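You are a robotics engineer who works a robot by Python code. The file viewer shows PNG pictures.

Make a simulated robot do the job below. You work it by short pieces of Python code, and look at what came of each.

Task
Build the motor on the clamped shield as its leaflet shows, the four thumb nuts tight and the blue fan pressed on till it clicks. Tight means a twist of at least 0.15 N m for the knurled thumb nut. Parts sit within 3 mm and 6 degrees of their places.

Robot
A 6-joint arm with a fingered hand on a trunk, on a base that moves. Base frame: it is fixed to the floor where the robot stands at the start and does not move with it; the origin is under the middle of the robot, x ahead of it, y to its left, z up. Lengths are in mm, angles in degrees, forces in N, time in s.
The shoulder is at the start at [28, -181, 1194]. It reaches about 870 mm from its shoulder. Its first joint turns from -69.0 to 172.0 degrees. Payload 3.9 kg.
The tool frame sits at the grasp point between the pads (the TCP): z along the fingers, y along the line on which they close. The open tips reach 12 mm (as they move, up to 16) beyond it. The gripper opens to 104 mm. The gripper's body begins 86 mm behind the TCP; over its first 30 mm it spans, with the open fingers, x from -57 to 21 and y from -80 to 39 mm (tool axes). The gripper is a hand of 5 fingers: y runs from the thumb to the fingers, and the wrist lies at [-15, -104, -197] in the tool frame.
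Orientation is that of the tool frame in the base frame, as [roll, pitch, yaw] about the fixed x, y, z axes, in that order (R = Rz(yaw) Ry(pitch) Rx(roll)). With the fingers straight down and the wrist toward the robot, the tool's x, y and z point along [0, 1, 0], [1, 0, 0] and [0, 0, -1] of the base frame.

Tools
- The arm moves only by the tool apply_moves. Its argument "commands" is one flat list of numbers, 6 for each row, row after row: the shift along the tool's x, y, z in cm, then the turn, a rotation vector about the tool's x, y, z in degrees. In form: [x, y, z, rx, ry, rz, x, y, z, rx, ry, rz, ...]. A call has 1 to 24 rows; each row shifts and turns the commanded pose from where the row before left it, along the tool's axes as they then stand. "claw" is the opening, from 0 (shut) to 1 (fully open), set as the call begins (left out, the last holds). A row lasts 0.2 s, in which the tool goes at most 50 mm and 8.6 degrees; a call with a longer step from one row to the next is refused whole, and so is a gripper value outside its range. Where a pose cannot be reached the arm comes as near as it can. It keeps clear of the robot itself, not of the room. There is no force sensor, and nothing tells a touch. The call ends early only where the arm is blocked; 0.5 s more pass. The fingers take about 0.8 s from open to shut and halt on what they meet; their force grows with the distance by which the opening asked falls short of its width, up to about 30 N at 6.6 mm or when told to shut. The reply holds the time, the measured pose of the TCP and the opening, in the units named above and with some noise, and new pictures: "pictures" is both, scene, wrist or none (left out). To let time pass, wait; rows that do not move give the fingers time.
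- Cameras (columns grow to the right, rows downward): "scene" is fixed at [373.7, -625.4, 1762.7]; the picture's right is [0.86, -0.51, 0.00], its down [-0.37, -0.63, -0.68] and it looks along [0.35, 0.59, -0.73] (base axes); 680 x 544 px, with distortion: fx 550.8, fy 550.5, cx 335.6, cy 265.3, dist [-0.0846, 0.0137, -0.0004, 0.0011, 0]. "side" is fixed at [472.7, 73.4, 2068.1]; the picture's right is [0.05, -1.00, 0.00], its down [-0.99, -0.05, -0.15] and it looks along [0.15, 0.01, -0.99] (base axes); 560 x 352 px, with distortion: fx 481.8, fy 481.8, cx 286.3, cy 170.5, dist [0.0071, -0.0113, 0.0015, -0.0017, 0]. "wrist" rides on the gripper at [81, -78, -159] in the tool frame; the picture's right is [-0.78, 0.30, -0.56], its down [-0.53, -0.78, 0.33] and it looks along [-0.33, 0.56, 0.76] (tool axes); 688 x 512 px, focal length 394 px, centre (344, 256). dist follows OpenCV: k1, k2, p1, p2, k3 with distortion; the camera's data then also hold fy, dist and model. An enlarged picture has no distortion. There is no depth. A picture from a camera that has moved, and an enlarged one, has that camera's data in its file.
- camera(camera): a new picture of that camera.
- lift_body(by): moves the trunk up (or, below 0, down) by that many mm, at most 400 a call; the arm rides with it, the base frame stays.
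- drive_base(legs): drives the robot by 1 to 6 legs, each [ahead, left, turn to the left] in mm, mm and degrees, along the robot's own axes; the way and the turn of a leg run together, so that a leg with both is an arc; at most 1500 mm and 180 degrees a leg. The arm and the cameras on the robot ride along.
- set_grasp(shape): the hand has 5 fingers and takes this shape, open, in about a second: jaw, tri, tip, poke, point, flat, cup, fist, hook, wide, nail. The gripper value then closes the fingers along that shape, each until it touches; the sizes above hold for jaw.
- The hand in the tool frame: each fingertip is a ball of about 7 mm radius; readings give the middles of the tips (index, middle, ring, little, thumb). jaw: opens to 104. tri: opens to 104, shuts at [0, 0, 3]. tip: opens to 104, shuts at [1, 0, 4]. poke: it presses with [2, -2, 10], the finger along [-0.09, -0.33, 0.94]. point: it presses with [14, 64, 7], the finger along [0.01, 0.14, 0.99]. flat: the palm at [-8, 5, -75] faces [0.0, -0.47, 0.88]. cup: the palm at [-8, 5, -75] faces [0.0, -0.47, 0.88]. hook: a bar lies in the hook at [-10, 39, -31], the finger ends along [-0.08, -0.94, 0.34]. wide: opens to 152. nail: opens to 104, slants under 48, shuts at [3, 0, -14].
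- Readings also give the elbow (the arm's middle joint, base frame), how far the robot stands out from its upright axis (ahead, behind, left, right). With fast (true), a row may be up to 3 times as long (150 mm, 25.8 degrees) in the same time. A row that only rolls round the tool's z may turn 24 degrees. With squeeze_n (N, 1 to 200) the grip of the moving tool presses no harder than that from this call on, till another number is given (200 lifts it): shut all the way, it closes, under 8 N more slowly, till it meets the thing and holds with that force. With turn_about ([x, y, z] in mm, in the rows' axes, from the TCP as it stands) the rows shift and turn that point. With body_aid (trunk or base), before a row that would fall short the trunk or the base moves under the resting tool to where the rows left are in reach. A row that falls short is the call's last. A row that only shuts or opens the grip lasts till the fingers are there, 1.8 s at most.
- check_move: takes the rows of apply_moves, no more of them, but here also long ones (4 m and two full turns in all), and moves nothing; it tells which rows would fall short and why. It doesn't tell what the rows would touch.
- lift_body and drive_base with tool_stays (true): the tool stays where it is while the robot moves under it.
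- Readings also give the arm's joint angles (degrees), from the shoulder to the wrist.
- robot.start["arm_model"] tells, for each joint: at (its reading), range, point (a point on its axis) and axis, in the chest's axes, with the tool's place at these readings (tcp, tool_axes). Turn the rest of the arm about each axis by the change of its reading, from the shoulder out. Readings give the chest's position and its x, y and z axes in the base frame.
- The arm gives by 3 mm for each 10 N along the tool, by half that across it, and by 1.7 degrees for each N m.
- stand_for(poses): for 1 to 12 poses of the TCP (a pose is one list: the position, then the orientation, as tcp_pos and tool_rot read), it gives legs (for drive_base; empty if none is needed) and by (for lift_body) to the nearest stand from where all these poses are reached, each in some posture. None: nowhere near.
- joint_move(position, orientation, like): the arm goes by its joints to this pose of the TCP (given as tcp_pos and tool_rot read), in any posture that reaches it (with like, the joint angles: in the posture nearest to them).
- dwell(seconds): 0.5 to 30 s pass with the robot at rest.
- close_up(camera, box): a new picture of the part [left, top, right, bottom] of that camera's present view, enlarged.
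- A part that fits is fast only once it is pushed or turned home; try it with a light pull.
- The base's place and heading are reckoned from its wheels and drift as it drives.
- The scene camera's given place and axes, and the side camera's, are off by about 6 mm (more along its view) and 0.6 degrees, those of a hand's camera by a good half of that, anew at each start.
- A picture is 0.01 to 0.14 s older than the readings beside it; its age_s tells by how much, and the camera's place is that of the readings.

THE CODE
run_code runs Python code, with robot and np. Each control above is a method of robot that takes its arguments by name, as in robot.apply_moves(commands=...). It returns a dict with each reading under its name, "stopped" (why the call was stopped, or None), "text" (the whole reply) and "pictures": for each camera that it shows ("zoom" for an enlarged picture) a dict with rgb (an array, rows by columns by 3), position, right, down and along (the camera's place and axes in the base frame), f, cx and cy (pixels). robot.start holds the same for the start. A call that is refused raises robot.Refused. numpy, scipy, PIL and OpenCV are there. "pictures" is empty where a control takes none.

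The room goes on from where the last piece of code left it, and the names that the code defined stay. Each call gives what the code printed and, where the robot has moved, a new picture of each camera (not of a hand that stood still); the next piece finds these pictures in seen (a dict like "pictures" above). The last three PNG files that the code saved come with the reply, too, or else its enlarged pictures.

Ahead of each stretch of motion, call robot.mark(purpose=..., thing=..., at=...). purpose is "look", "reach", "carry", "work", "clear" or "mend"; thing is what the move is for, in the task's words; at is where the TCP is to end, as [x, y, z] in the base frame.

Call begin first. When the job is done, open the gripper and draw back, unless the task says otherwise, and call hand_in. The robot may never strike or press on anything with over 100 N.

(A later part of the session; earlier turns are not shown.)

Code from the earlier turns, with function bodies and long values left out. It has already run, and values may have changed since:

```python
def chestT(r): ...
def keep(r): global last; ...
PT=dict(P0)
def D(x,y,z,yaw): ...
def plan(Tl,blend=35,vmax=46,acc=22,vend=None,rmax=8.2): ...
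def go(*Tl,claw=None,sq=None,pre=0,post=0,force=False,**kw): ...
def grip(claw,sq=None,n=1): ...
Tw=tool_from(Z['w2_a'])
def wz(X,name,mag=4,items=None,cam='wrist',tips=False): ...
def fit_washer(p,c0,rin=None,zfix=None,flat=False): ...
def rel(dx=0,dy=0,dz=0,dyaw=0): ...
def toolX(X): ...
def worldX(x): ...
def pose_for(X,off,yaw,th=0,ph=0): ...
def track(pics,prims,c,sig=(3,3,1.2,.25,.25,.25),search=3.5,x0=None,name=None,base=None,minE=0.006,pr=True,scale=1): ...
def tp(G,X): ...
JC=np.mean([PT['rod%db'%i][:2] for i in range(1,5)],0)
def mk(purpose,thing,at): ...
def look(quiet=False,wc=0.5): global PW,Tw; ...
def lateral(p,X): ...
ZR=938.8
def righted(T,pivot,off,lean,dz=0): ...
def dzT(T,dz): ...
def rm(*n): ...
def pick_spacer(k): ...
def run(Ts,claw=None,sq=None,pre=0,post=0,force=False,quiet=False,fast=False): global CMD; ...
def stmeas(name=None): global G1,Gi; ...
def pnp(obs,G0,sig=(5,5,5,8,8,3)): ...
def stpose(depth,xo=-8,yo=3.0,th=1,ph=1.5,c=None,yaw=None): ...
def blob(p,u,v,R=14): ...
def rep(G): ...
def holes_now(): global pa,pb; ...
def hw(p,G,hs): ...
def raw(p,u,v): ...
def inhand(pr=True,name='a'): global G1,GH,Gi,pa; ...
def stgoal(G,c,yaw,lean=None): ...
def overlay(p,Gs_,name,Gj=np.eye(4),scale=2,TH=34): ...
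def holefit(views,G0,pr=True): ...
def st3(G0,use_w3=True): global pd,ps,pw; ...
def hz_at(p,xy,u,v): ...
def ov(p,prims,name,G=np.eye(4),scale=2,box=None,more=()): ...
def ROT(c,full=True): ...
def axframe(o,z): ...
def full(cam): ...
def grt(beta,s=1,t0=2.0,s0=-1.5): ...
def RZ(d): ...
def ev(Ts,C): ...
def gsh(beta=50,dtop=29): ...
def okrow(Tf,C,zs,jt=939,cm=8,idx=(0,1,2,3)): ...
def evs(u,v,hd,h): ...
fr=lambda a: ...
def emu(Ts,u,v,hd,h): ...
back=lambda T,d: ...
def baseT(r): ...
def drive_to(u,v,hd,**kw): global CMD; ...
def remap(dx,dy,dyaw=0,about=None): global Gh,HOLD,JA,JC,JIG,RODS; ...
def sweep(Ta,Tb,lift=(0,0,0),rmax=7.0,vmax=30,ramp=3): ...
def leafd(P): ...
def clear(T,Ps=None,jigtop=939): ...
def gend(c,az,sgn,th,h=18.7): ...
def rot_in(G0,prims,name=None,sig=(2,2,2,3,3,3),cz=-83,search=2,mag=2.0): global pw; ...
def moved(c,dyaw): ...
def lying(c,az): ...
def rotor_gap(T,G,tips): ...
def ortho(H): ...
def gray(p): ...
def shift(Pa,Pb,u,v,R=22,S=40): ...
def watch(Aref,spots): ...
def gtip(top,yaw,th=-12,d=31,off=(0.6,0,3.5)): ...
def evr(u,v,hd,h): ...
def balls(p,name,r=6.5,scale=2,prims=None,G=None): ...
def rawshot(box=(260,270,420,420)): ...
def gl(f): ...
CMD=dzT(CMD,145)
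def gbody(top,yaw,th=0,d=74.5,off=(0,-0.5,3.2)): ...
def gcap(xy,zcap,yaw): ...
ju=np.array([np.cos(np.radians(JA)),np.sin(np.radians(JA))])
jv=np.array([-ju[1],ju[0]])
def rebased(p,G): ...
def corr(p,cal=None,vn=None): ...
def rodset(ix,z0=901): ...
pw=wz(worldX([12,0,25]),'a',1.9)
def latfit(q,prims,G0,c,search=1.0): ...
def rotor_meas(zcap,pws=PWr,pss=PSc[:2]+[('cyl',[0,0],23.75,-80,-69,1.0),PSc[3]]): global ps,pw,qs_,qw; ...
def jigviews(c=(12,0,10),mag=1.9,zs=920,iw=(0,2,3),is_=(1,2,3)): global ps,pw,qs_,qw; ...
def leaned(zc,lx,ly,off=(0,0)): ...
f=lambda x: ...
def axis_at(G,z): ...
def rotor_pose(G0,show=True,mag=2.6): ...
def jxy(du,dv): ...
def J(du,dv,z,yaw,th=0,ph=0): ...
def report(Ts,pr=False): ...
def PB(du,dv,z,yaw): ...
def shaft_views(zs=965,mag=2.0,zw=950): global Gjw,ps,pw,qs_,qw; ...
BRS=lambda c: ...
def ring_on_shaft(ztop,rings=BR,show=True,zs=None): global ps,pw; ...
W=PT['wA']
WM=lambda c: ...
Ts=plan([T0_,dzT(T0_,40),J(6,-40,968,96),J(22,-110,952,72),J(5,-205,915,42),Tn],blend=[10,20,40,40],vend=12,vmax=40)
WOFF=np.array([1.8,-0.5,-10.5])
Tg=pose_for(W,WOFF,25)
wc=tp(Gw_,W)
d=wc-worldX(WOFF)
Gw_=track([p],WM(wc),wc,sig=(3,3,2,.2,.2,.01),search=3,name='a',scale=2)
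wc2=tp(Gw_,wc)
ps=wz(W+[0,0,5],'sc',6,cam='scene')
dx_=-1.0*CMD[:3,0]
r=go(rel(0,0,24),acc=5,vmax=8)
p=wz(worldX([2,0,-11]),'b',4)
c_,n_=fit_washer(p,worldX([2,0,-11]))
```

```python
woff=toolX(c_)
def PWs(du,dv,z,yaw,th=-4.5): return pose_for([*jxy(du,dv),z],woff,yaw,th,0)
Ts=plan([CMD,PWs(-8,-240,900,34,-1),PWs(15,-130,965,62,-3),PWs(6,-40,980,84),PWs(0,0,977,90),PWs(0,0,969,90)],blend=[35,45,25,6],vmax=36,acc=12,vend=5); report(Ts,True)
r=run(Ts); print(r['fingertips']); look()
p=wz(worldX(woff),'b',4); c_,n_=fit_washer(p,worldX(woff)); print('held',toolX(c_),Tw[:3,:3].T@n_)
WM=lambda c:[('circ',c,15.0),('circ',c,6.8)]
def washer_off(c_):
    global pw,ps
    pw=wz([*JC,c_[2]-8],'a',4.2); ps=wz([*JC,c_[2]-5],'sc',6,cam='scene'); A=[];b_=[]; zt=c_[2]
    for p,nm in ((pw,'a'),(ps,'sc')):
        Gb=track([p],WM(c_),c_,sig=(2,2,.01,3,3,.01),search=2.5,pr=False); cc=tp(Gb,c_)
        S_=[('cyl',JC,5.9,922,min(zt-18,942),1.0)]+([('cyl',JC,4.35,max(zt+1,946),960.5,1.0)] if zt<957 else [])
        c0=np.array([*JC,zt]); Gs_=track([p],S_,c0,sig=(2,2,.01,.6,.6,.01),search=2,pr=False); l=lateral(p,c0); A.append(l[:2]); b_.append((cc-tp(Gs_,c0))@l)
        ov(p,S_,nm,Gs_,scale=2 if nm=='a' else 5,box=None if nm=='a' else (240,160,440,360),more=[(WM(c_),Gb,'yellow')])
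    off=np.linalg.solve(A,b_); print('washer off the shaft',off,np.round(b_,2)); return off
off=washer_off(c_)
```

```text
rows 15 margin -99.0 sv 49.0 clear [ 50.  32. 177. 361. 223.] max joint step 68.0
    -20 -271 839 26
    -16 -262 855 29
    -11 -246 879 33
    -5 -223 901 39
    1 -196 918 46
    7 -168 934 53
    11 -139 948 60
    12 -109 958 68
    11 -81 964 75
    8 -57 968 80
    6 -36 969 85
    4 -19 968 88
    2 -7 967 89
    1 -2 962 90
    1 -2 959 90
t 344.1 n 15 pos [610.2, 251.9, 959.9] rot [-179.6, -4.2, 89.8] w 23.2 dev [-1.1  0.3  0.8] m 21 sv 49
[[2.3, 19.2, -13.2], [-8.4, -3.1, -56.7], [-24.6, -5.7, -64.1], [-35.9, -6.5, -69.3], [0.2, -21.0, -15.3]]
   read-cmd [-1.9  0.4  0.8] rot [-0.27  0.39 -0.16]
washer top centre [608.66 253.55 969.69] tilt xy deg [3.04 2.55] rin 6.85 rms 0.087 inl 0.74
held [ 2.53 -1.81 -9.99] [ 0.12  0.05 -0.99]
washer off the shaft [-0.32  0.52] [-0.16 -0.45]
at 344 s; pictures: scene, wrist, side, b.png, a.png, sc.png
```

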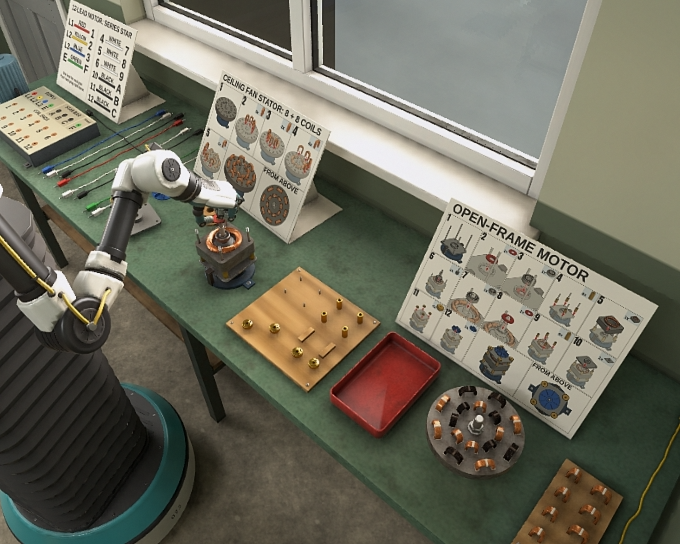

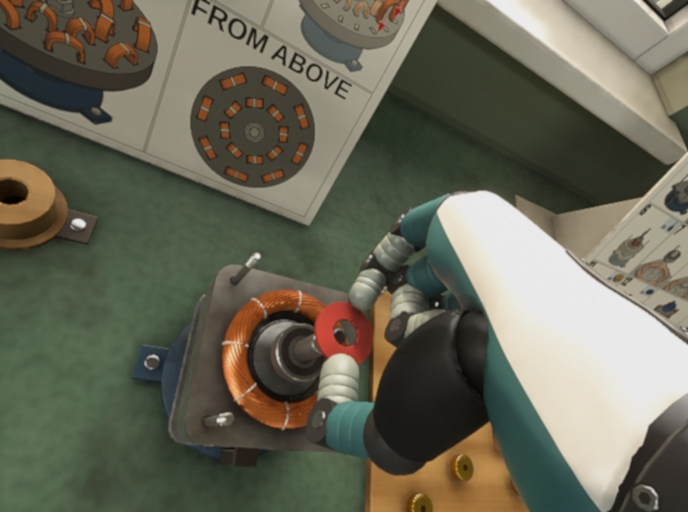

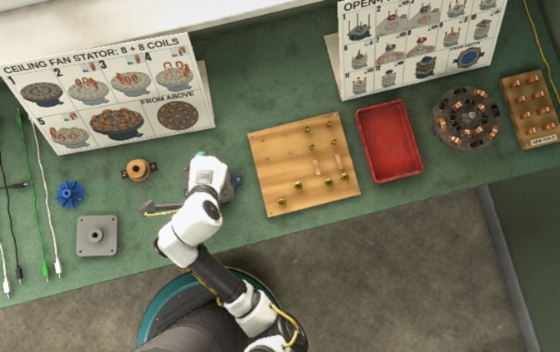

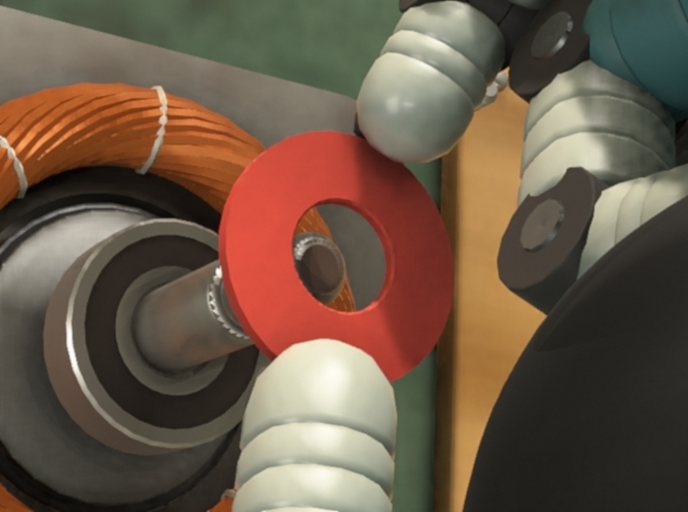

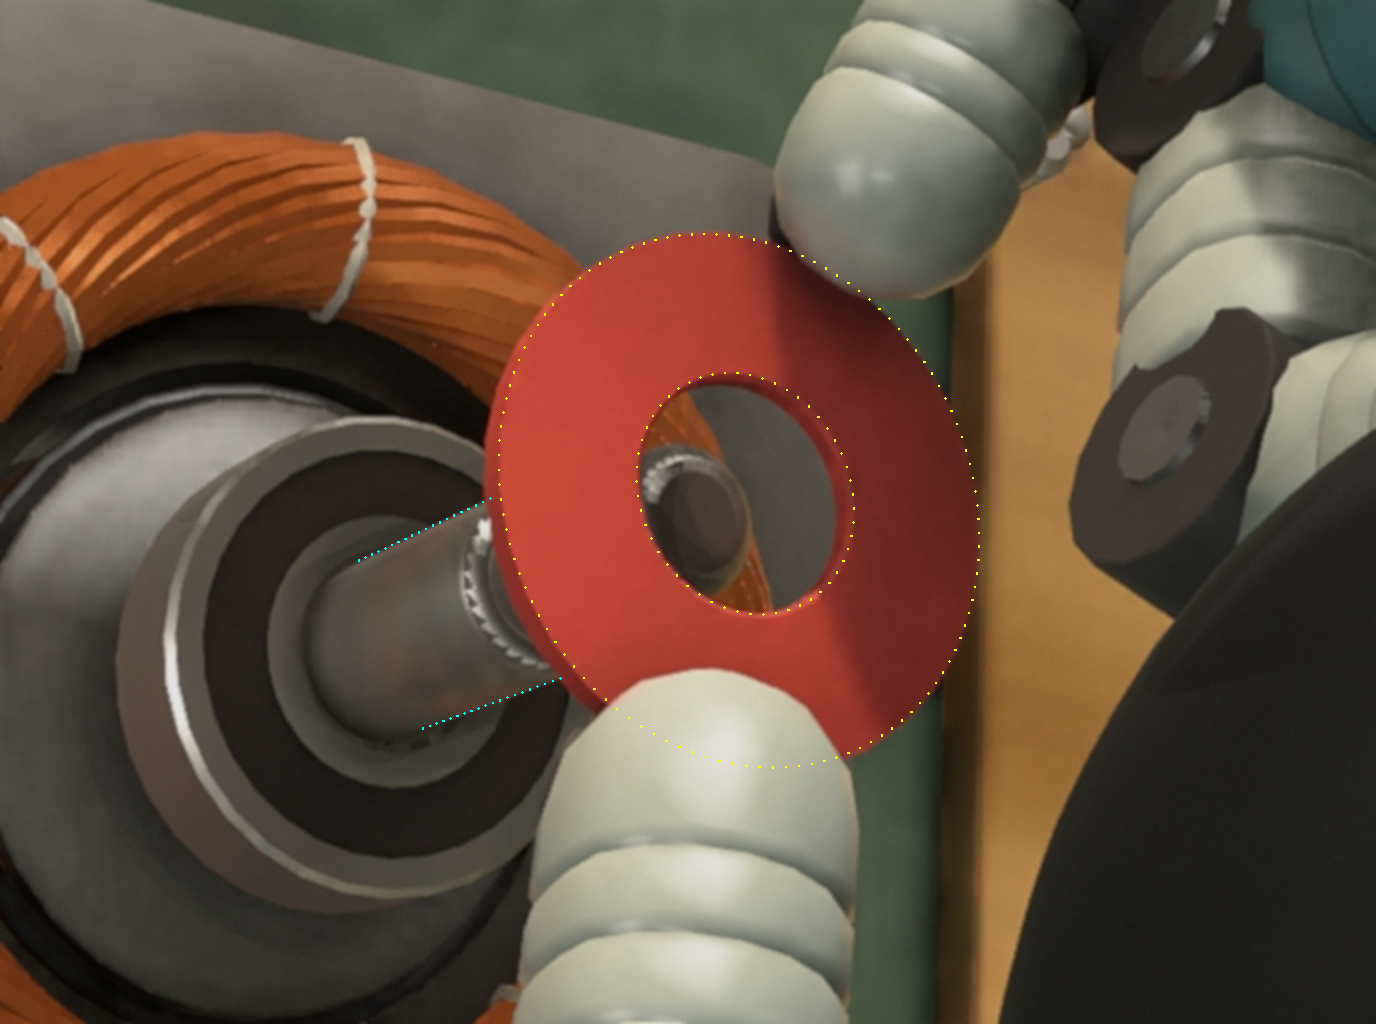

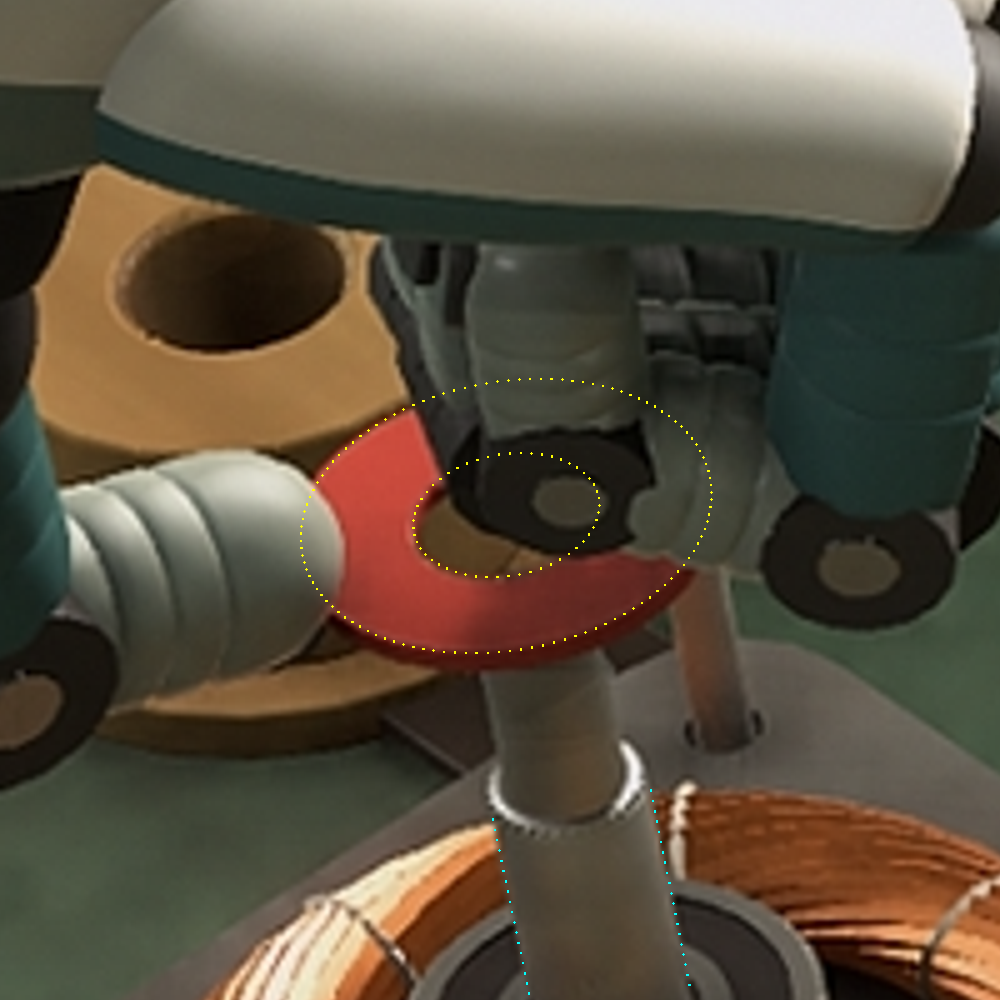

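```python
T1=righted(CMD,c_,off,np.radians([2.5,2.5]),-3)
r=run([T1]+plan([T1,dzT(T1,-17.5)],vmax=8,acc=4,vend=3)); look()
p=wz(worldX(woff),'b',4); c_,n_=fit_washer(p,worldX(woff)); print('held',toolX(c_),Tw[:3,:3].T@n_); rm('b')
off=washer_off(c_)
```

```text
t 345.6 n 6 pos [611.9, 252.4, 939.4] rot [177.9, -6.9, 90.1] w 23.3 dev [-0.2  0.9  0.7] m 21 sv 63
   read-cmd [-0.4  0.9  1.1] rot [-0.05  0.38 -0.18]
washer top centre [609.22 253.73 950.21] tilt xy deg [ 0.68 -0.94] rin 6.81 rms 0.071 inl 0.66
held [  3.07  -2.26 -10.75] [ 0.1   0.05 -0.99]
washer off the shaft [ 2.03 -1.68] [0.08 2.41]
at 346 s; pictures: scene, wrist, side, a.png, sc.png
```

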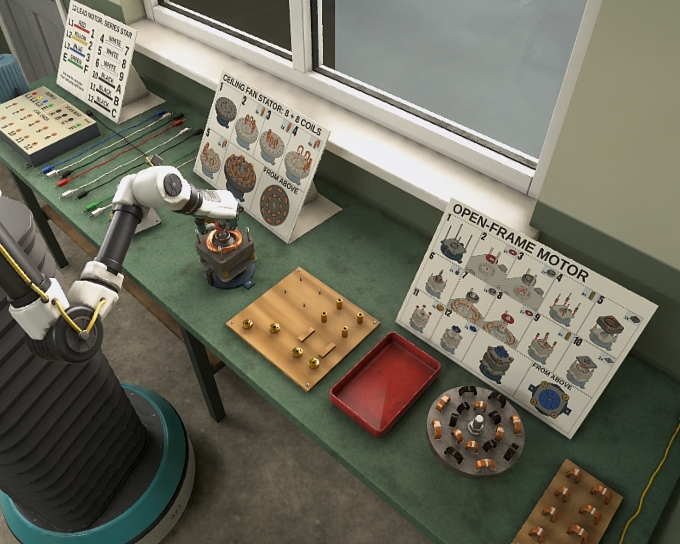

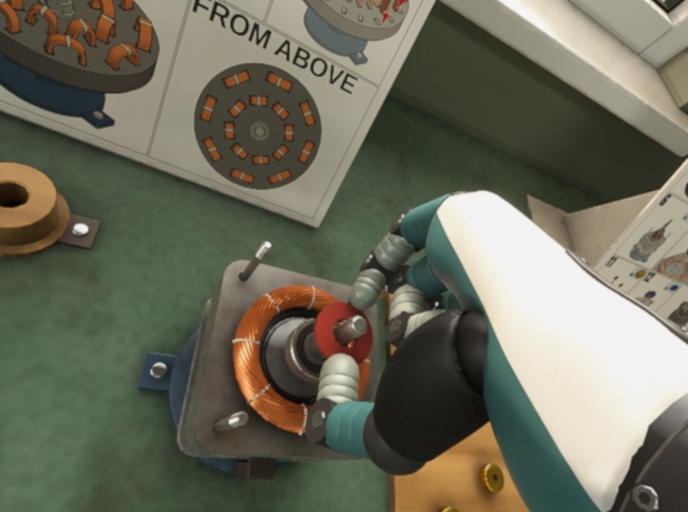

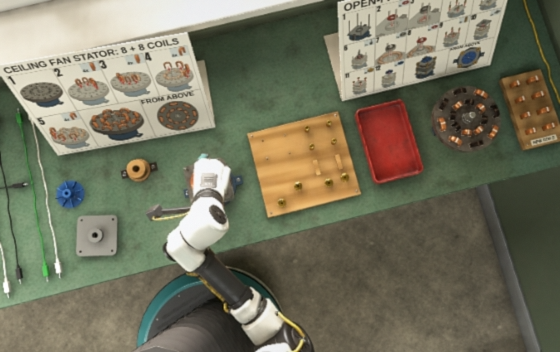

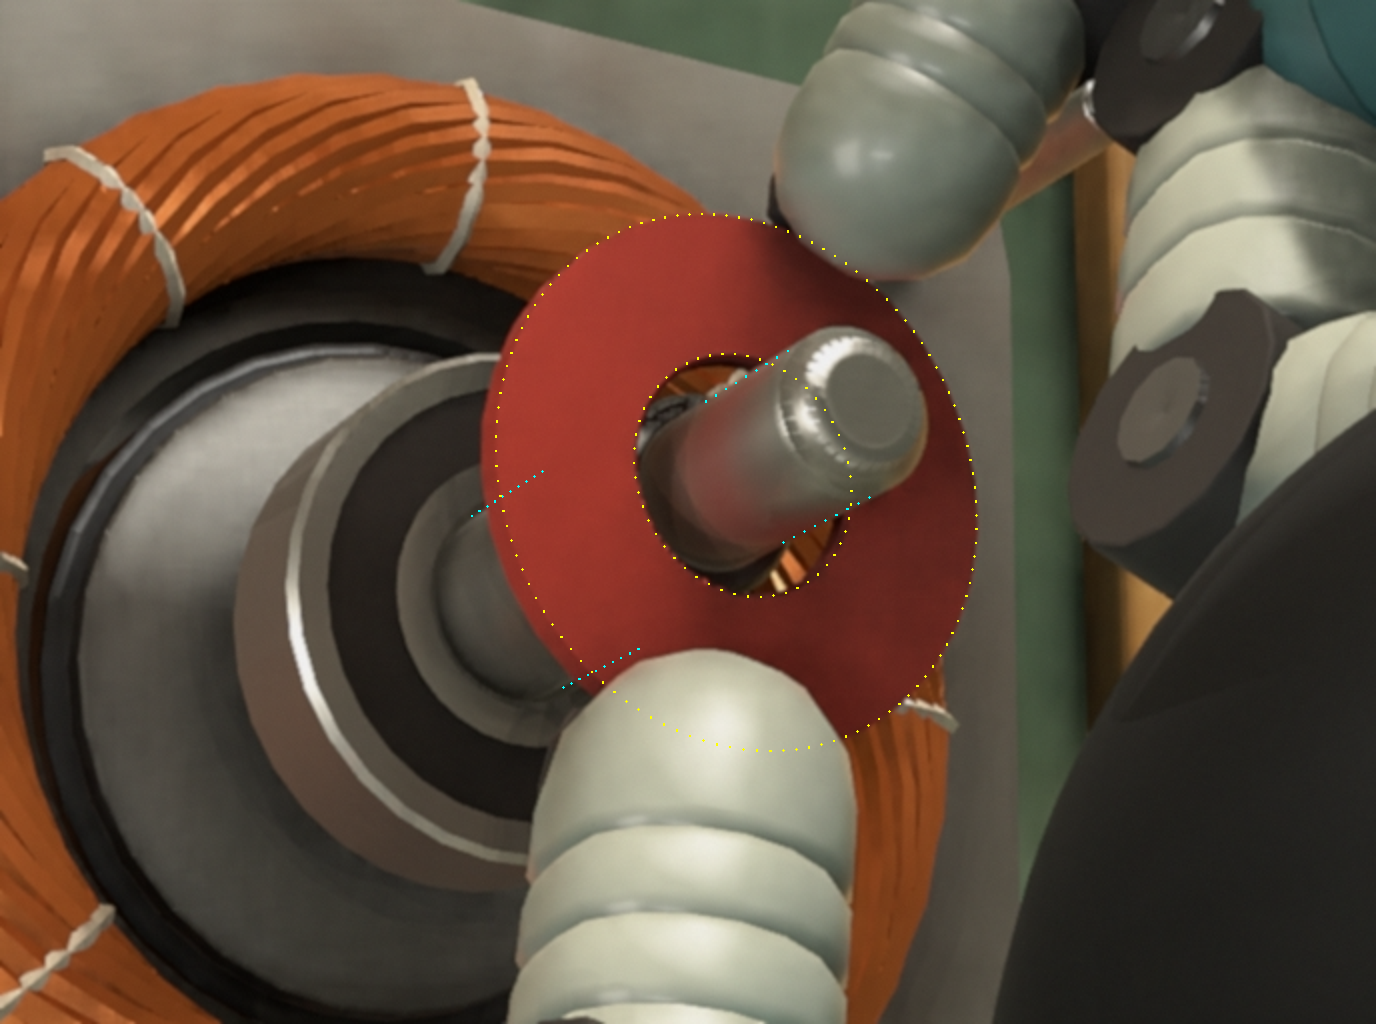

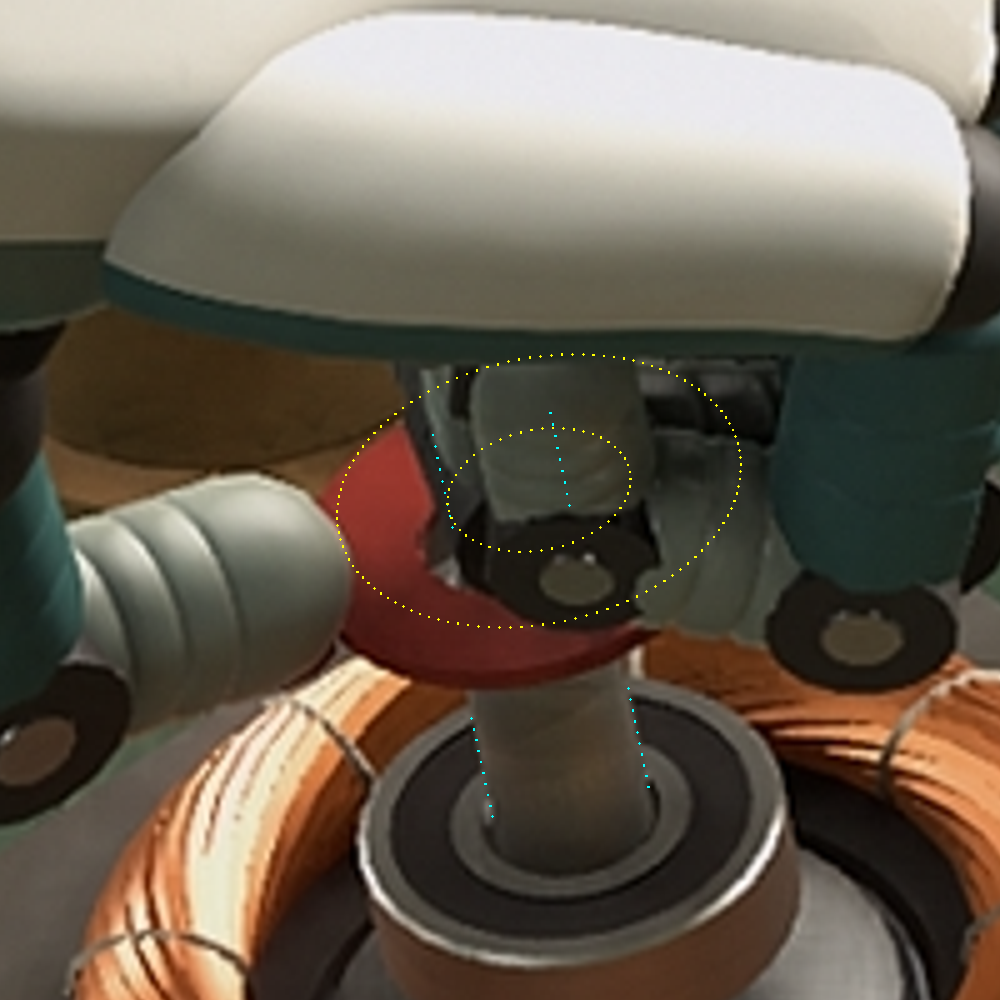

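```python
cB=np.array([*JC,920.3]); Gb=track([pw],[('arc',cB,13.5,'n'),('arc',cB,9.05,'n')],cB,sig=(2,2,.01,.3,.3,.01),search=1.5); b0=tp(Gb,cB)
cT=np.array([*JC,963.6]); Gt=track([pw],[('circ',cT,3.0),('cyl',JC,4.35,951,960.5,1.0),('arc',cT-[0,0,1.3],4.35,'f')],cT,sig=(2,2,.01,.3,.3,.01),search=1.5); t0=tp(Gt,cT)
print('bearing',b0-[*JC,0],'top',t0-[*JC,0],'washer',c_-[*JC,0])
WL=[('circ',c_,15.0,(170,265)),('circ',c_-[0,0,2],15.0,(215,300)),('circ',c_,6.8,(160,240))]
Gb2=track([ps],WL,c_,sig=(1.5,1.5,.01,.5,.5,.01),search=1.2); cc=tp(Gb2,c_)
Gs_=track([ps],[('cyl',JC,5.9,922,933,1.0),('arc',cB,13.5,'n'),('arc',cB,9.05,'n')],cB,sig=(2,2,.01,.3,.3,.01),search=1.5); l=lateral(ps,c_); print('scene sideways',(cc-tp(Gs_,[*JC,950]))@l,l)
ov(ps,WL,'sc',Gb2,scale=5,box=(240,160,440,360)); ov(pw,[('circ',cT,3.0),('arc',cT-[0,0,1.3],4.35,'f')],'a',Gt,more=[([('circ',cB,13.5)],Gb,'yellow')])
```

```text
fit [ 0.44 -0.26  0.   -0.01 -0.   -0.  ] sd [0.05 0.05 0.01 0.29 0.3  0.01] pts 71 / 83 mad 0.021
   fit [-0.07  0.46  0.   -0.01 -0.02 -0.  ] sd [0.08 0.08 0.01 0.29 0.29 0.01] pts 27 / 57 mad 0.106
bearing [  0.44  -0.26 920.3 ] top [ -0.07   0.46 963.6 ] washer [ -0.25   0.6  950.21]
   fit [-0.53 -0.85 -0.    0.   -0.03 -0.  ] sd [0.33 0.27 0.01 0.5  0.49 0.01] pts 35 / 70 mad 0.088
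   fit [-0.3   0.59  0.    0.01 -0.01 -0.  ] sd [0.13 0.18 0.01 0.3  0.3  0.01] pts 78 / 105 mad 0.1
scene sideways -0.22792739018921035 [ 0.96 -0.27  0.  ]
at 346 s; pictures: sc.png, a.png
```

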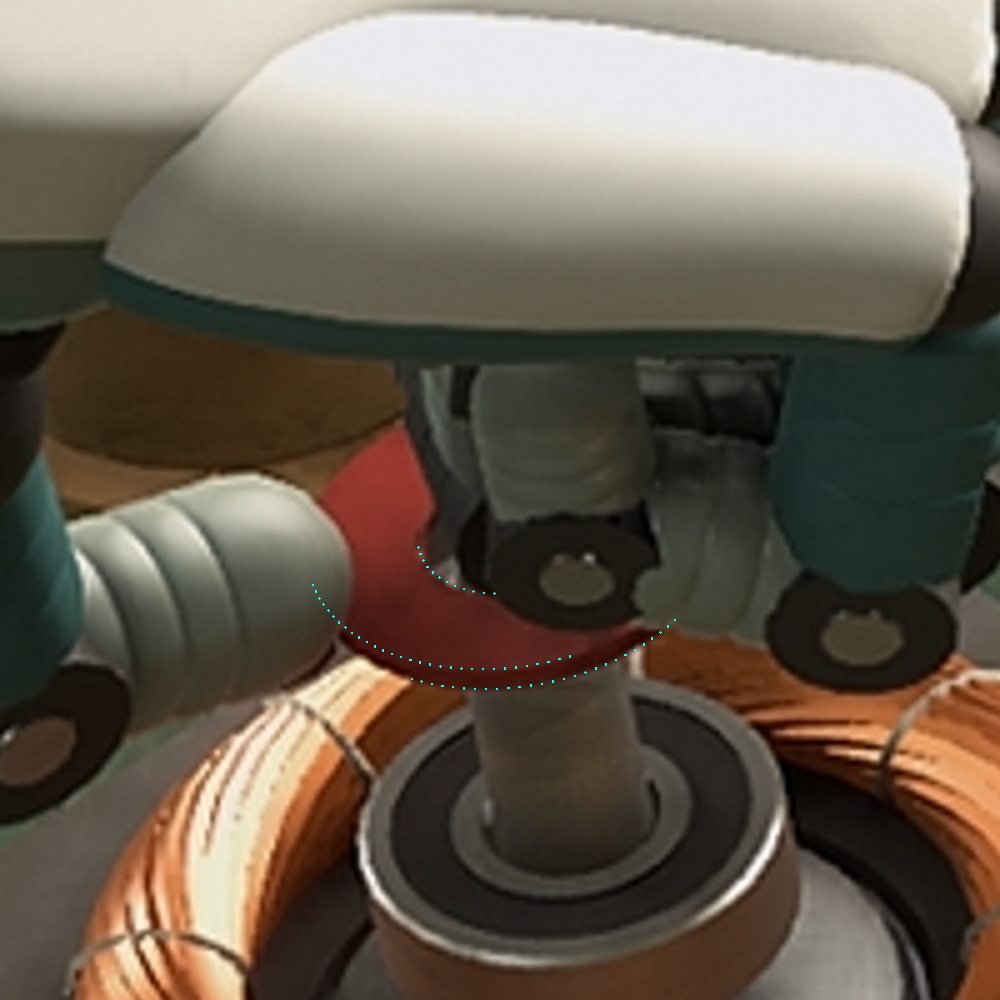

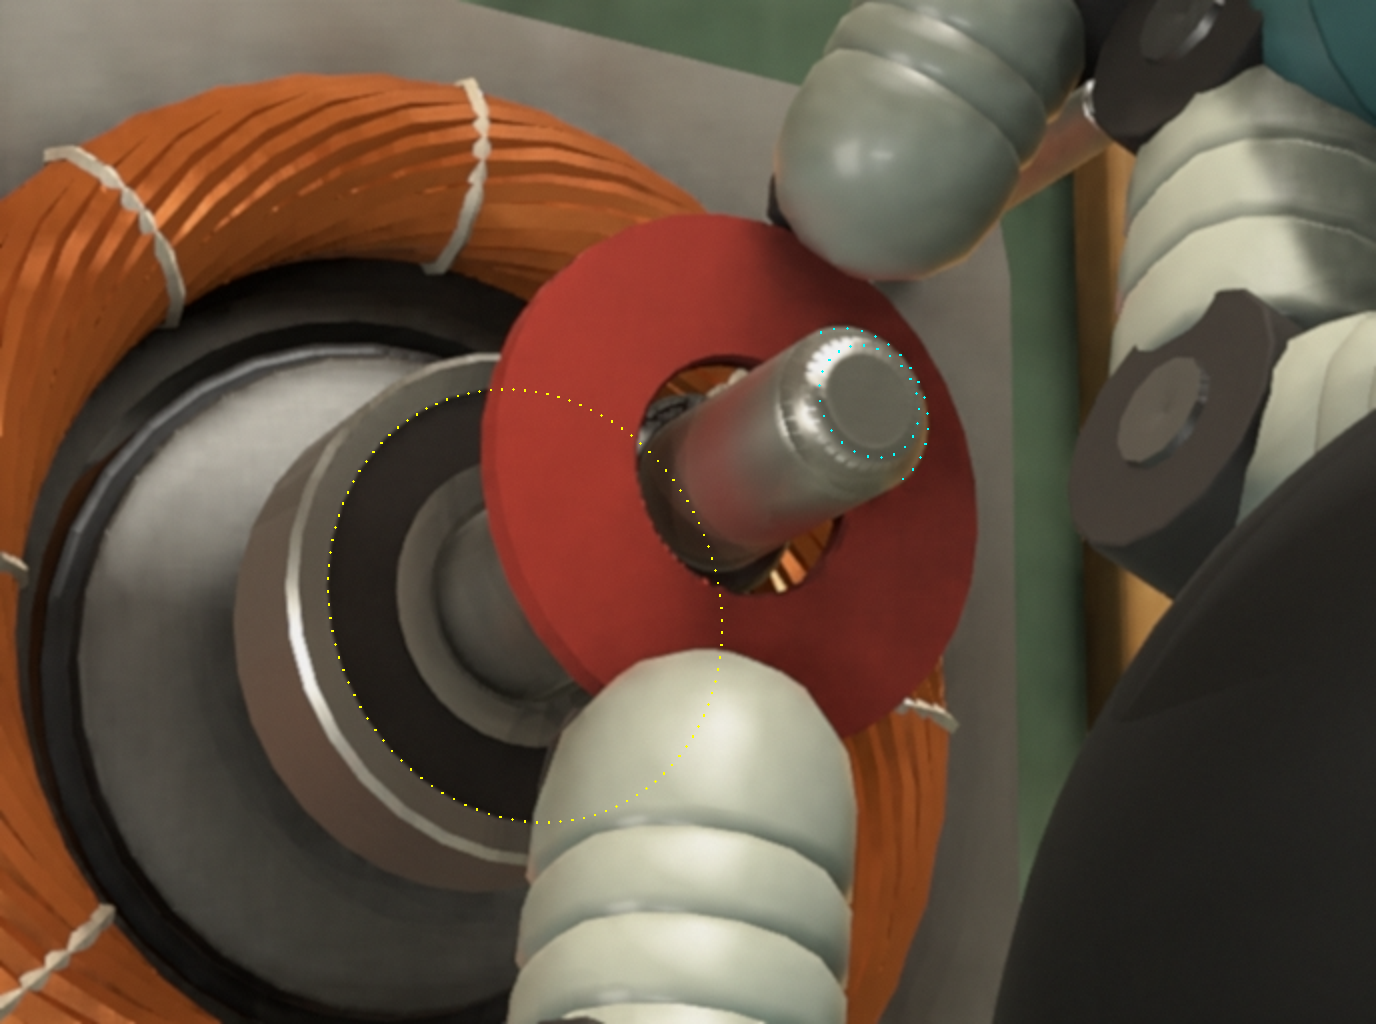

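```python
r=run([rel(0.25,-0.25,-k) for k in (1.5,3.3,5.3,7.5,9.5)]); look()
p=wz(worldX(woff),'b',4); c_,n_=fit_washer(p,worldX([2.7,-2,-10.3])); nt=Tw[:3,:3].T@n_; print('held',toolX(c_),nt)
if np.degrees(np.hypot(*n_[:2]))<5 and abs(toolX(c_)[2]+10.4)<1.5 and r['tcp_pos'][2]-CMD[2,3]<2.2:
    r=go(rel(0,0,927.5-c_[2]),vmax=6,acc=4,vend=3); look(); print(r['fingertips'])
    p=wz(worldX(woff),'b',4); c_,n_=fit_washer(p,worldX([2.7,-2,-10.3])); nt=Tw[:3,:3].T@n_; print('held',toolX(c_),nt)
ps=wz([*JC,930],'sc',6,cam='scene')
```

```text
t 346.9 n 5 pos [611.2, 250.4, 930.1] rot [177.9, -6.8, 90.1] w 23.3 dev [-1.2 -0.9  0.9] m 24 sv 69
   read-cmd [-0.6 -1.   0.9] rot [-0.06  0.37 -0.17]
washer top centre [609.06 252.77 941.25] tilt xy deg [ 0.24 -0.54] rin 6.73 rms 0.086 inl 0.6
held [  3.4   -2.56 -11.37] [ 0.11  0.04 -0.99]
t 348.2 n 4 pos [611.5, 251.5, 915.6] rot [177.9, -6.8, 90.1] w 23.9 dev [-0.9  0.2  0.2] m 25 sv 73
   read-cmd [-1.4 -0.1 -0. ] rot [-0.07  0.41 -0.17]
[[3.2, 17.4, -12.9], [-9.0, -4.0, -54.0], [-25.2, -6.1, -61.7], [-36.9, -6.9, -66.8], [1.1, -21.9, -15.3]]
washer top centre [607.88 252.9  927.41] tilt xy deg [-1.7  -0.02] rin 6.6 rms 0.094 inl 0.55
held [  3.14  -3.33 -11.83] [ 0.12  0.01 -0.99]
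at 348 s; pictures: scene, wrist, side, b.png, sc.png
```

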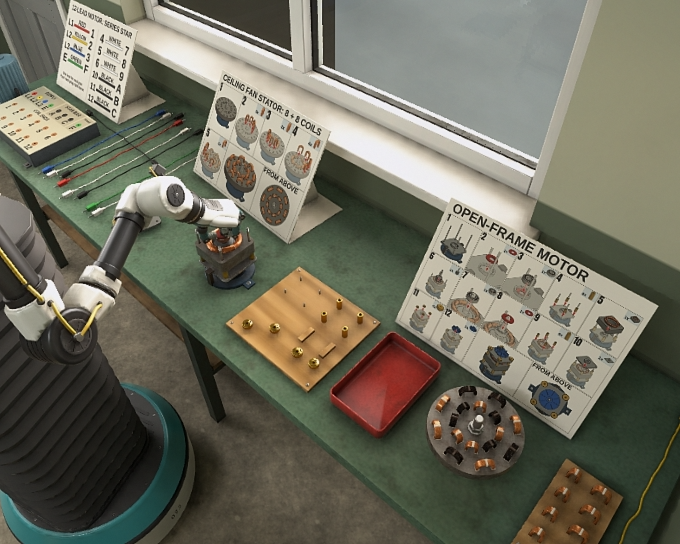

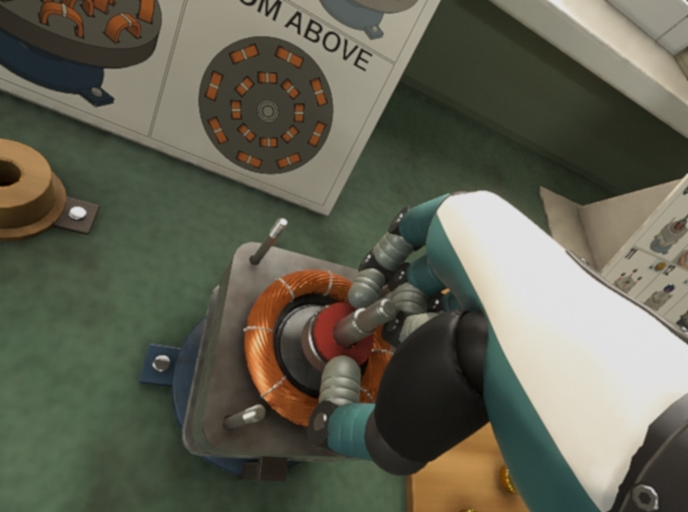

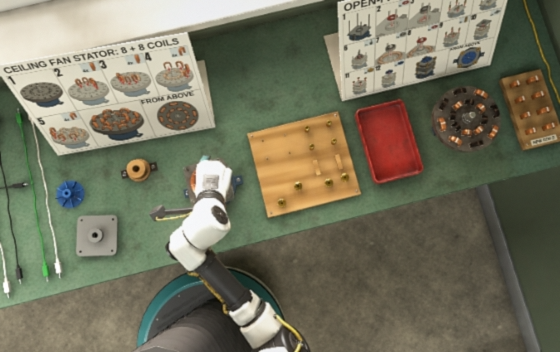

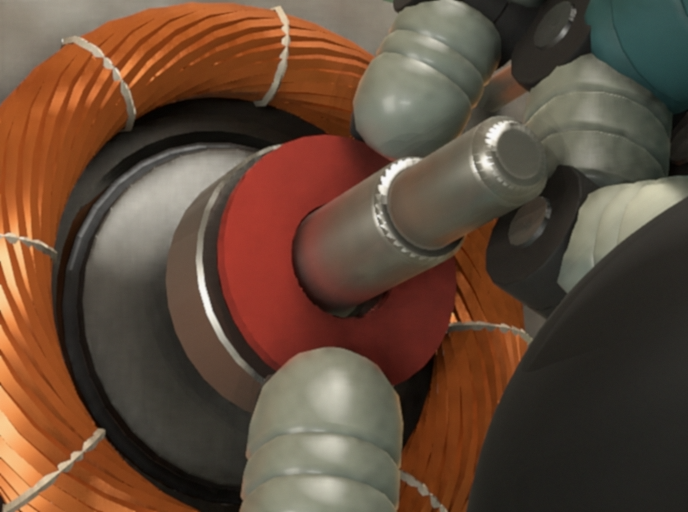

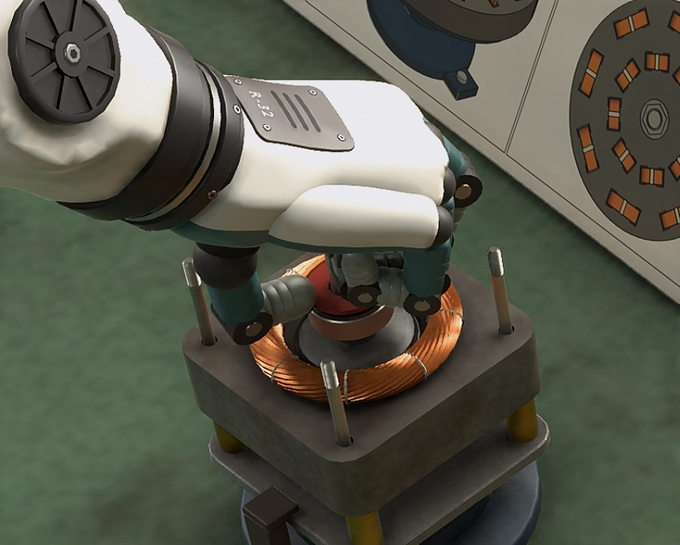

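```python
mk('clear','red washer',J(6,-40,962,90)[:3,3])
r=run([],claw=0.395,pre=2); look(); print(r['fingertips'])
cW=np.array([*JC,922.3]); p=wz(cW,'b',4); Gb=track([p],[('arc',cW,15,'n')],cW,sig=(.5,.5,2,2,2,.01),search=0,name='b'); print(tp(Gb,cW)-[*JC,0])
def hand_pts(op):
    """spheres of the tri hand whose tips stand op mm from the middle"""
    return np.array([[9,op,4,7],[-9,op,4,7],[0,-op-1,3,7.5],[9,op+14,-10,9],[-9,op+14,-10,9],[9,op+24,-33,10],[-9,op+26,-33,10],[0,-op-14,-14,10],[0,-op-20,-45,14],
      [-26,8,-40,8],[-27,36,-42,9],[-38,6,-47,8],[-42,30,-50,9],[-25,-6,-58,7],[-36,-7,-63,7],[-26,22,-41,8],[-40,18,-48,8]],float)
SPC=np.array([[-1,-0.9,z_,6.1] for z_ in (-2,5,11,16)])
def gaps(Ts,Pts,skip=None):
    posts=[(r_,2.4,ZR) for i,r_ in enumerate(RODS) if i!=skip]+[(JC,4.4,963.8),(JC,6,945),(JC,16,922.5)]; out=[]
    for T_ in Ts:
        P=Pts[:,:3]@T_[:3,:3].T+T_[:3,3]
        out.append(min((np.hypot(np.maximum(np.linalg.norm(P[:,:2]-c_,axis=1)-R_,0),np.maximum(P[:,2]-z_,0))-Pts[:,3]).min() for c_,R_,z_ in posts))
    return np.array(out)
for i in range(4):
    print('rod',i)
    for yaw in (60,75,90,105,120,135,150,165):
        row=[]
        for ze in (925,931,937):
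            T_=D(*RODS[i],ze,yaw); row.append(gaps([T_],hand_pts(20),i)[0].round())
        Q,m,sv,c=ev([D(*RODS[i],925,yaw),D(*RODS[i],975,yaw)],chestT(last)); print('  ',yaw,row,m.min().round(),sv.min().round(),Q[:,1].round())
for k in ('sp3','sp4','sp7','sp8'):
    d=PT[k][:2]-JC; print(k,round(d@ju),round(d@jv),[(yaw,)+tuple(x.min().round() for x in ev([D(*PT[k][:2],z_,yaw) for z_ in (832,880,905)],chestT(last))[1:3]) for yaw in (60,75,90,105)])
```

```text
t 349.7 n 2 pos [611.6, 251.5, 915.8] rot [177.9, -6.8, 90.1] w 41.8 dev [-0.8  0.2  0.4] m 27 sv 77
   read-cmd [-1.3 -0.1  0.1] rot [-0.07  0.39 -0.17]
[[1.5, 27.5, -14.1], [-8.7, -3.7, -46.9], [-24.9, -6.3, -54.9], [-35.8, -8.0, -62.2], [0.3, -29.3, -14.5]]
   fit [-0.78 -0.2  -2.2   1.52 -0.11  0.  ] sd [0.37 0.26 0.93 1.56 1.6  0.01] pts 39 / 55 mad 0.051
[ -0.78  -0.2  920.1 ]
rod 0
   60 [np.float64(9.0), np.float64(12.0), np.float64(17.0)] 17.0 98.0 [-0.  0.]
   75 [np.float64(15.0), np.float64(18.0), np.float64(21.0)] 21.0 90.0 [3. 3.]
   90 [np.float64(24.0), np.float64(26.0), np.float64(28.0)] 25.0 82.0 [8. 8.]
   105 [np.float64(20.0), np.float64(22.0), np.float64(23.0)] 27.0 74.0 [13. 15.]
   120 [np.float64(13.0), np.float64(15.0), np.float64(17.0)] 26.0 69.0 [20. 24.]
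   135 [np.float64(4.0), np.float64(7.0), np.float64(11.0)] 27.0 66.0 [27. 31.]
   150 [np.float64(-0.0), np.float64(3.0), np.float64(8.0)] 29.0 66.0 [32. 37.]
   165 [np.float64(3.0), np.float64(6.0), np.float64(10.0)] 34.0 69.0 [35. 40.]
rod 1
   60 [np.float64(-0.0), np.float64(3.0), np.float64(8.0)] 16.0 82.0 [15. 17.]
   75 [np.float64(3.0), np.float64(6.0), np.float64(10.0)] 22.0 73.0 [20. 22.]
   90 [np.float64(11.0), np.float64(13.0), np.float64(16.0)] 28.0 64.0 [26. 30.]
   105 [np.float64(19.0), np.float64(21.0), np.float64(23.0)] 26.0 56.0 [34. 40.]
   120 [np.float64(25.0), np.float64(26.0), np.float64(27.0)] 27.0 49.0 [41. 50.]
   135 [np.float64(31.0), np.float64(31.0), np.float64(33.0)] 29.0 45.0 [47. 57.]
   150 [np.float64(29.0), np.float64(29.0), np.float64(31.0)] 33.0 46.0 [51. 61.]
   165 [np.float64(24.0), np.float64(24.0), np.float64(25.0)] 38.0 51.0 [51. 59.]
rod 2
   60 [np.float64(29.0), np.float64(29.0), np.float64(31.0)] 12.0 63.0 [14. 16.]
   75 [np.float64(24.0), np.float64(24.0), np.float64(25.0)] 16.0 51.0 [20. 24.]
   90 [np.float64(18.0), np.float64(19.0), np.float64(20.0)] 13.0 37.0 [29. 38.]
   105 [np.float64(12.0), np.float64(15.0), np.float64(17.0)] 12.0 13.0 [41. 61.]
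   120 [np.float64(6.0), np.float64(7.0), np.float64(8.0)] -99.0 3.0 [54. 83.]
   135 [np.float64(-2.0), np.float64(-2.0), np.float64(0.0)] -99.0 2.0 [67. 90.]
   150 [np.float64(0.0), np.float64(0.0), np.float64(2.0)] -99.0 9.0 [78. 92.]
   165 [np.float64(-4.0), np.float64(-4.0), np.float64(-2.0)] -99.0 20.0 [77. 90.]
rod 3
   60 [np.float64(0.0), np.float64(0.0), np.float64(2.0)] 16.0 83.0 [-6. -6.]
   75 [np.float64(-4.0), np.float64(-4.0), np.float64(-2.0)] 20.0 75.0 [-2. -3.]
   90 [np.float64(1.0), np.float64(4.0), np.float64(5.0)] 16.0 65.0 [3. 4.]
   105 [np.float64(0.0), np.float64(4.0), np.float64(8.0)] 13.0 55.0 [11. 13.]
   120 [np.float64(2.0), np.float64(8.0), np.float64(14.0)] 11.0 47.0 [20. 26.]
   135 [np.float64(6.0), np.float64(10.0), np.float64(15.0)] 11.0 42.0 [31. 39.]
   150 [np.float64(9.0), np.float64(12.0), np.float64(17.0)] 13.0 39.0 [39. 50.]
   165 [np.float64(15.0), np.float64(18.0), np.float64(21.0)] 17.0 40.0 [44. 56.]
sp3 85 -275 [(60, np.float64(50.0), np.float64(71.0)), (75, np.float64(61.0), np.float64(65.0)), (90, np.float64(58.0), np.float64(56.0)), (105, np.float64(58.0), np.float64(47.0))]
sp4 85 -335 [(60, np.float64(49.0), np.float64(59.0)), (75, np.float64(51.0), np.float64(51.0)), (90, np.float64(49.0), np.float64(41.0)), (105, np.float64(41.0), np.float64(29.0))]
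sp7 35 -275 [(60, np.float64(49.0), np.float64(52.0)), (75, np.float64(40.0), np.float64(38.0)), (90, np.float64(32.0), np.float64(23.0)), (105, np.float64(28.0), np.float64(15.0))]
sp8 35 -335 [(60, np.float64(46.0), np.float64(45.0)), (75, np.float64(38.0), np.float64(32.0)), (90, np.float64(32.0), np.float64(22.0)), (105, np.float64(34.0), np.float64(22.0))]
at 350 s; pictures: scene, wrist, side, b.png
```

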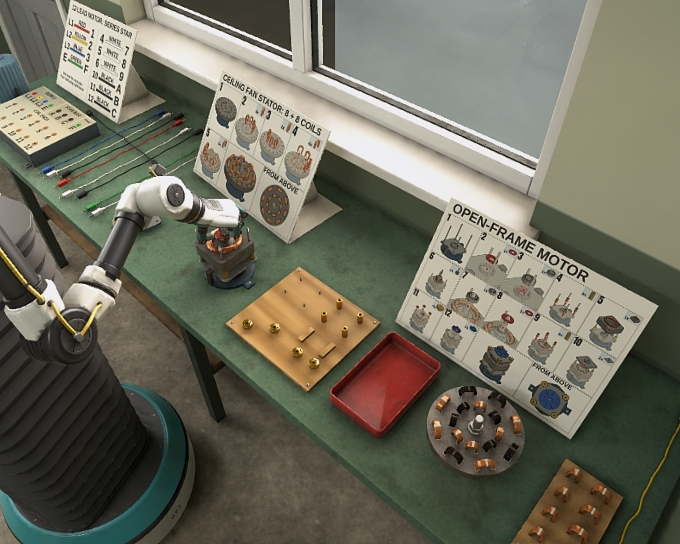

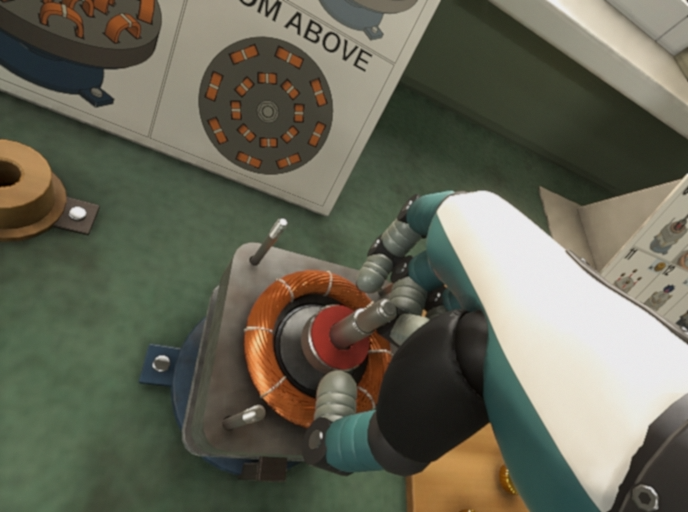

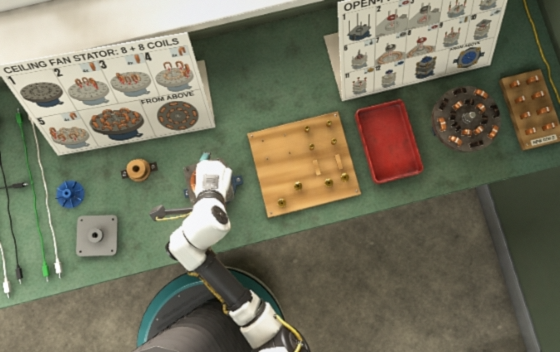

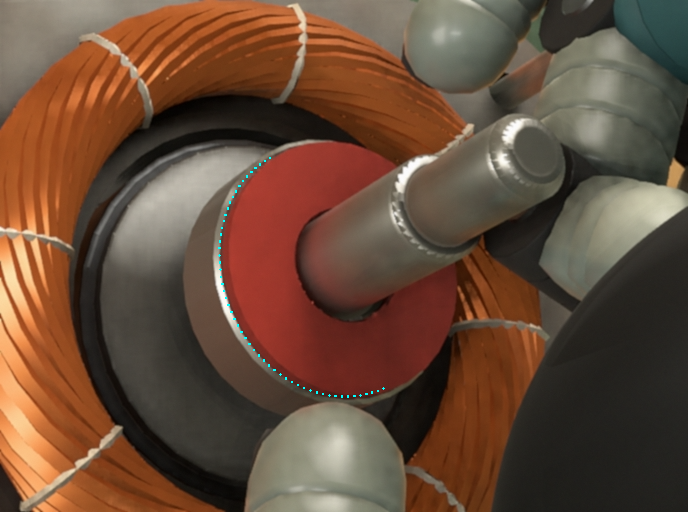

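```python
S=PT['sp3']; Tn=D(S[0],S[1],886,80)
up=dzT(CMD,42)
Ts=plan([CMD,up,J(8,-45,962,90,-4),J(45,-150,945,85),Tn],blend=[10,25,50],vend=12,vmax=42); report(Ts,True)
NAILP=np.array([[1,28,-14,8],[1,-29,-14,8],[1,42,-20,9],[0,-46,-18,10],[-9,10,-30,8],[-9,32,-33,9],[-26,8,-40,8],[-27,36,-42,9],[-38,6,-47,8],[-42,30,-50,9]],float)
print(gaps(Ts,NAILP).round())
mk('reach','spacer',[S[0],S[1],833])
r=run(Ts)
r=keep(robot.set_grasp(shape='tri'))
r=go(D(S[0],S[1],854,80),claw=0.25,sq=5,vmax=14,acc=8,vend=6,post=1); print(r['fingertips'])
st,sb=pick_spacer('sp3')
SB=np.array([-1.0,-0.9,21.3])
def carry_path(i,yaw,via):
    Te=pose_for([*RODS[i],ZR+8],SB,yaw,0.4,1.9)
    Ts=plan([CMD,rel(0,0,70)]+via+[dzT(Te,9),Te],blend=[45]+[35]*len(via)+[8],vmax=40,acc=15,vend=7); report(Ts,True)
    print('   gaps',gaps(Ts,np.r_[hand_pts(9),SPC],i).round()); return Ts
Ts=carry_path(3,125,[J(30,-120,975,92),J(-38,-22,982,108)])
```

```text
rows 11 margin 21.0 sv 47.0 clear [ 97.   0. 159. 350. 207.] max joint step 11.0
    2 -3 930 90
    4 -12 958 90
    11 -50 960 90
    23 -87 955 88
    35 -123 949 86
    47 -158 939 85
    59 -192 925 83
    69 -226 909 82
    78 -252 897 81
    83 -268 889 80
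    85 -275 886 80
[  6.  14.  29.  39.  67.  96. 124. 155. 180. 195. 202.]
t 352.4 n 11 pos [768.5, 14.4, 887.0] rot [-179.8, 0.0, 80.0] w 41.8 dev [-0.6  0.6  1. ] m 21 sv 47
t 355.1 n 5 pos [767.4, 14.0, 854.5] rot [-179.9, 0.0, 80.0] w 30.0 dev [-1.7  0.2  0.5] m 63 sv 67
[[7.4, 18.6, 4.4], [-9.0, 20.6, 3.2], [-24.6, -6.8, -56.1], [-35.4, -7.9, -63.1], [0.6, -21.0, 1.9]]
   fit [0.08 0.21 0.11 0.16 0.11 0.  ] sd [0.09 0.13 0.19 0.18 0.17 0.01] pts 70 / 90 mad 0.083
   step [  1.16   0.75 -21.72]
t 356.6 n 4 pos [770.9, 15.1, 832.8] rot [-179.9, 0.0, 80.0] w 25.3 dev [0.6 0.6 0.5] m 64 sv 66
t 358.0 n 1 pos [768.7, 13.4, 832.8] rot [-179.9, 0.0, 80.0] w 1.5 dev [-1.6 -1.1  0.5] m 64 sv 66
   tips [[9.6, 9.5, 3.7], [-8.4, 8.5, 4.6], [-0.3, -10.5, 4.1]]
   fit [ 0.47  0.54  0.32  2.61  1.04 -0.  ] sd [0.14 0.22 0.34 0.25 0.2  0.01] pts 83 / 116 mad 0.061
   held: tool [-0.59  0.67 -4.82] world [769.95  13.23 837.61] lean deg [ 1.04 -2.61]
rows 15 margin 10.0 sv 17.0 clear [ 54.  46. 177. 317. 200.] max joint step 13.0
    86 -274 843 80
    86 -274 867 80
    81 -260 903 81
    70 -229 924 84
    58 -195 940 86
    45 -162 955 89
    32 -128 970 92
    12 -95 977 96
    -10 -63 979 101
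    -30 -29 981 107
    -38 -1 980 114
    -39 19 979 119
    -40 33 978 123
    -40 41 973 125
    -40 41 968 125
   gaps [206. 206. 191. 164. 136. 108.  77.  52.  37.  21.  20.  22.  29.  34.  32.]
at 358 s; pictures: scene, wrist, side, a.png
```

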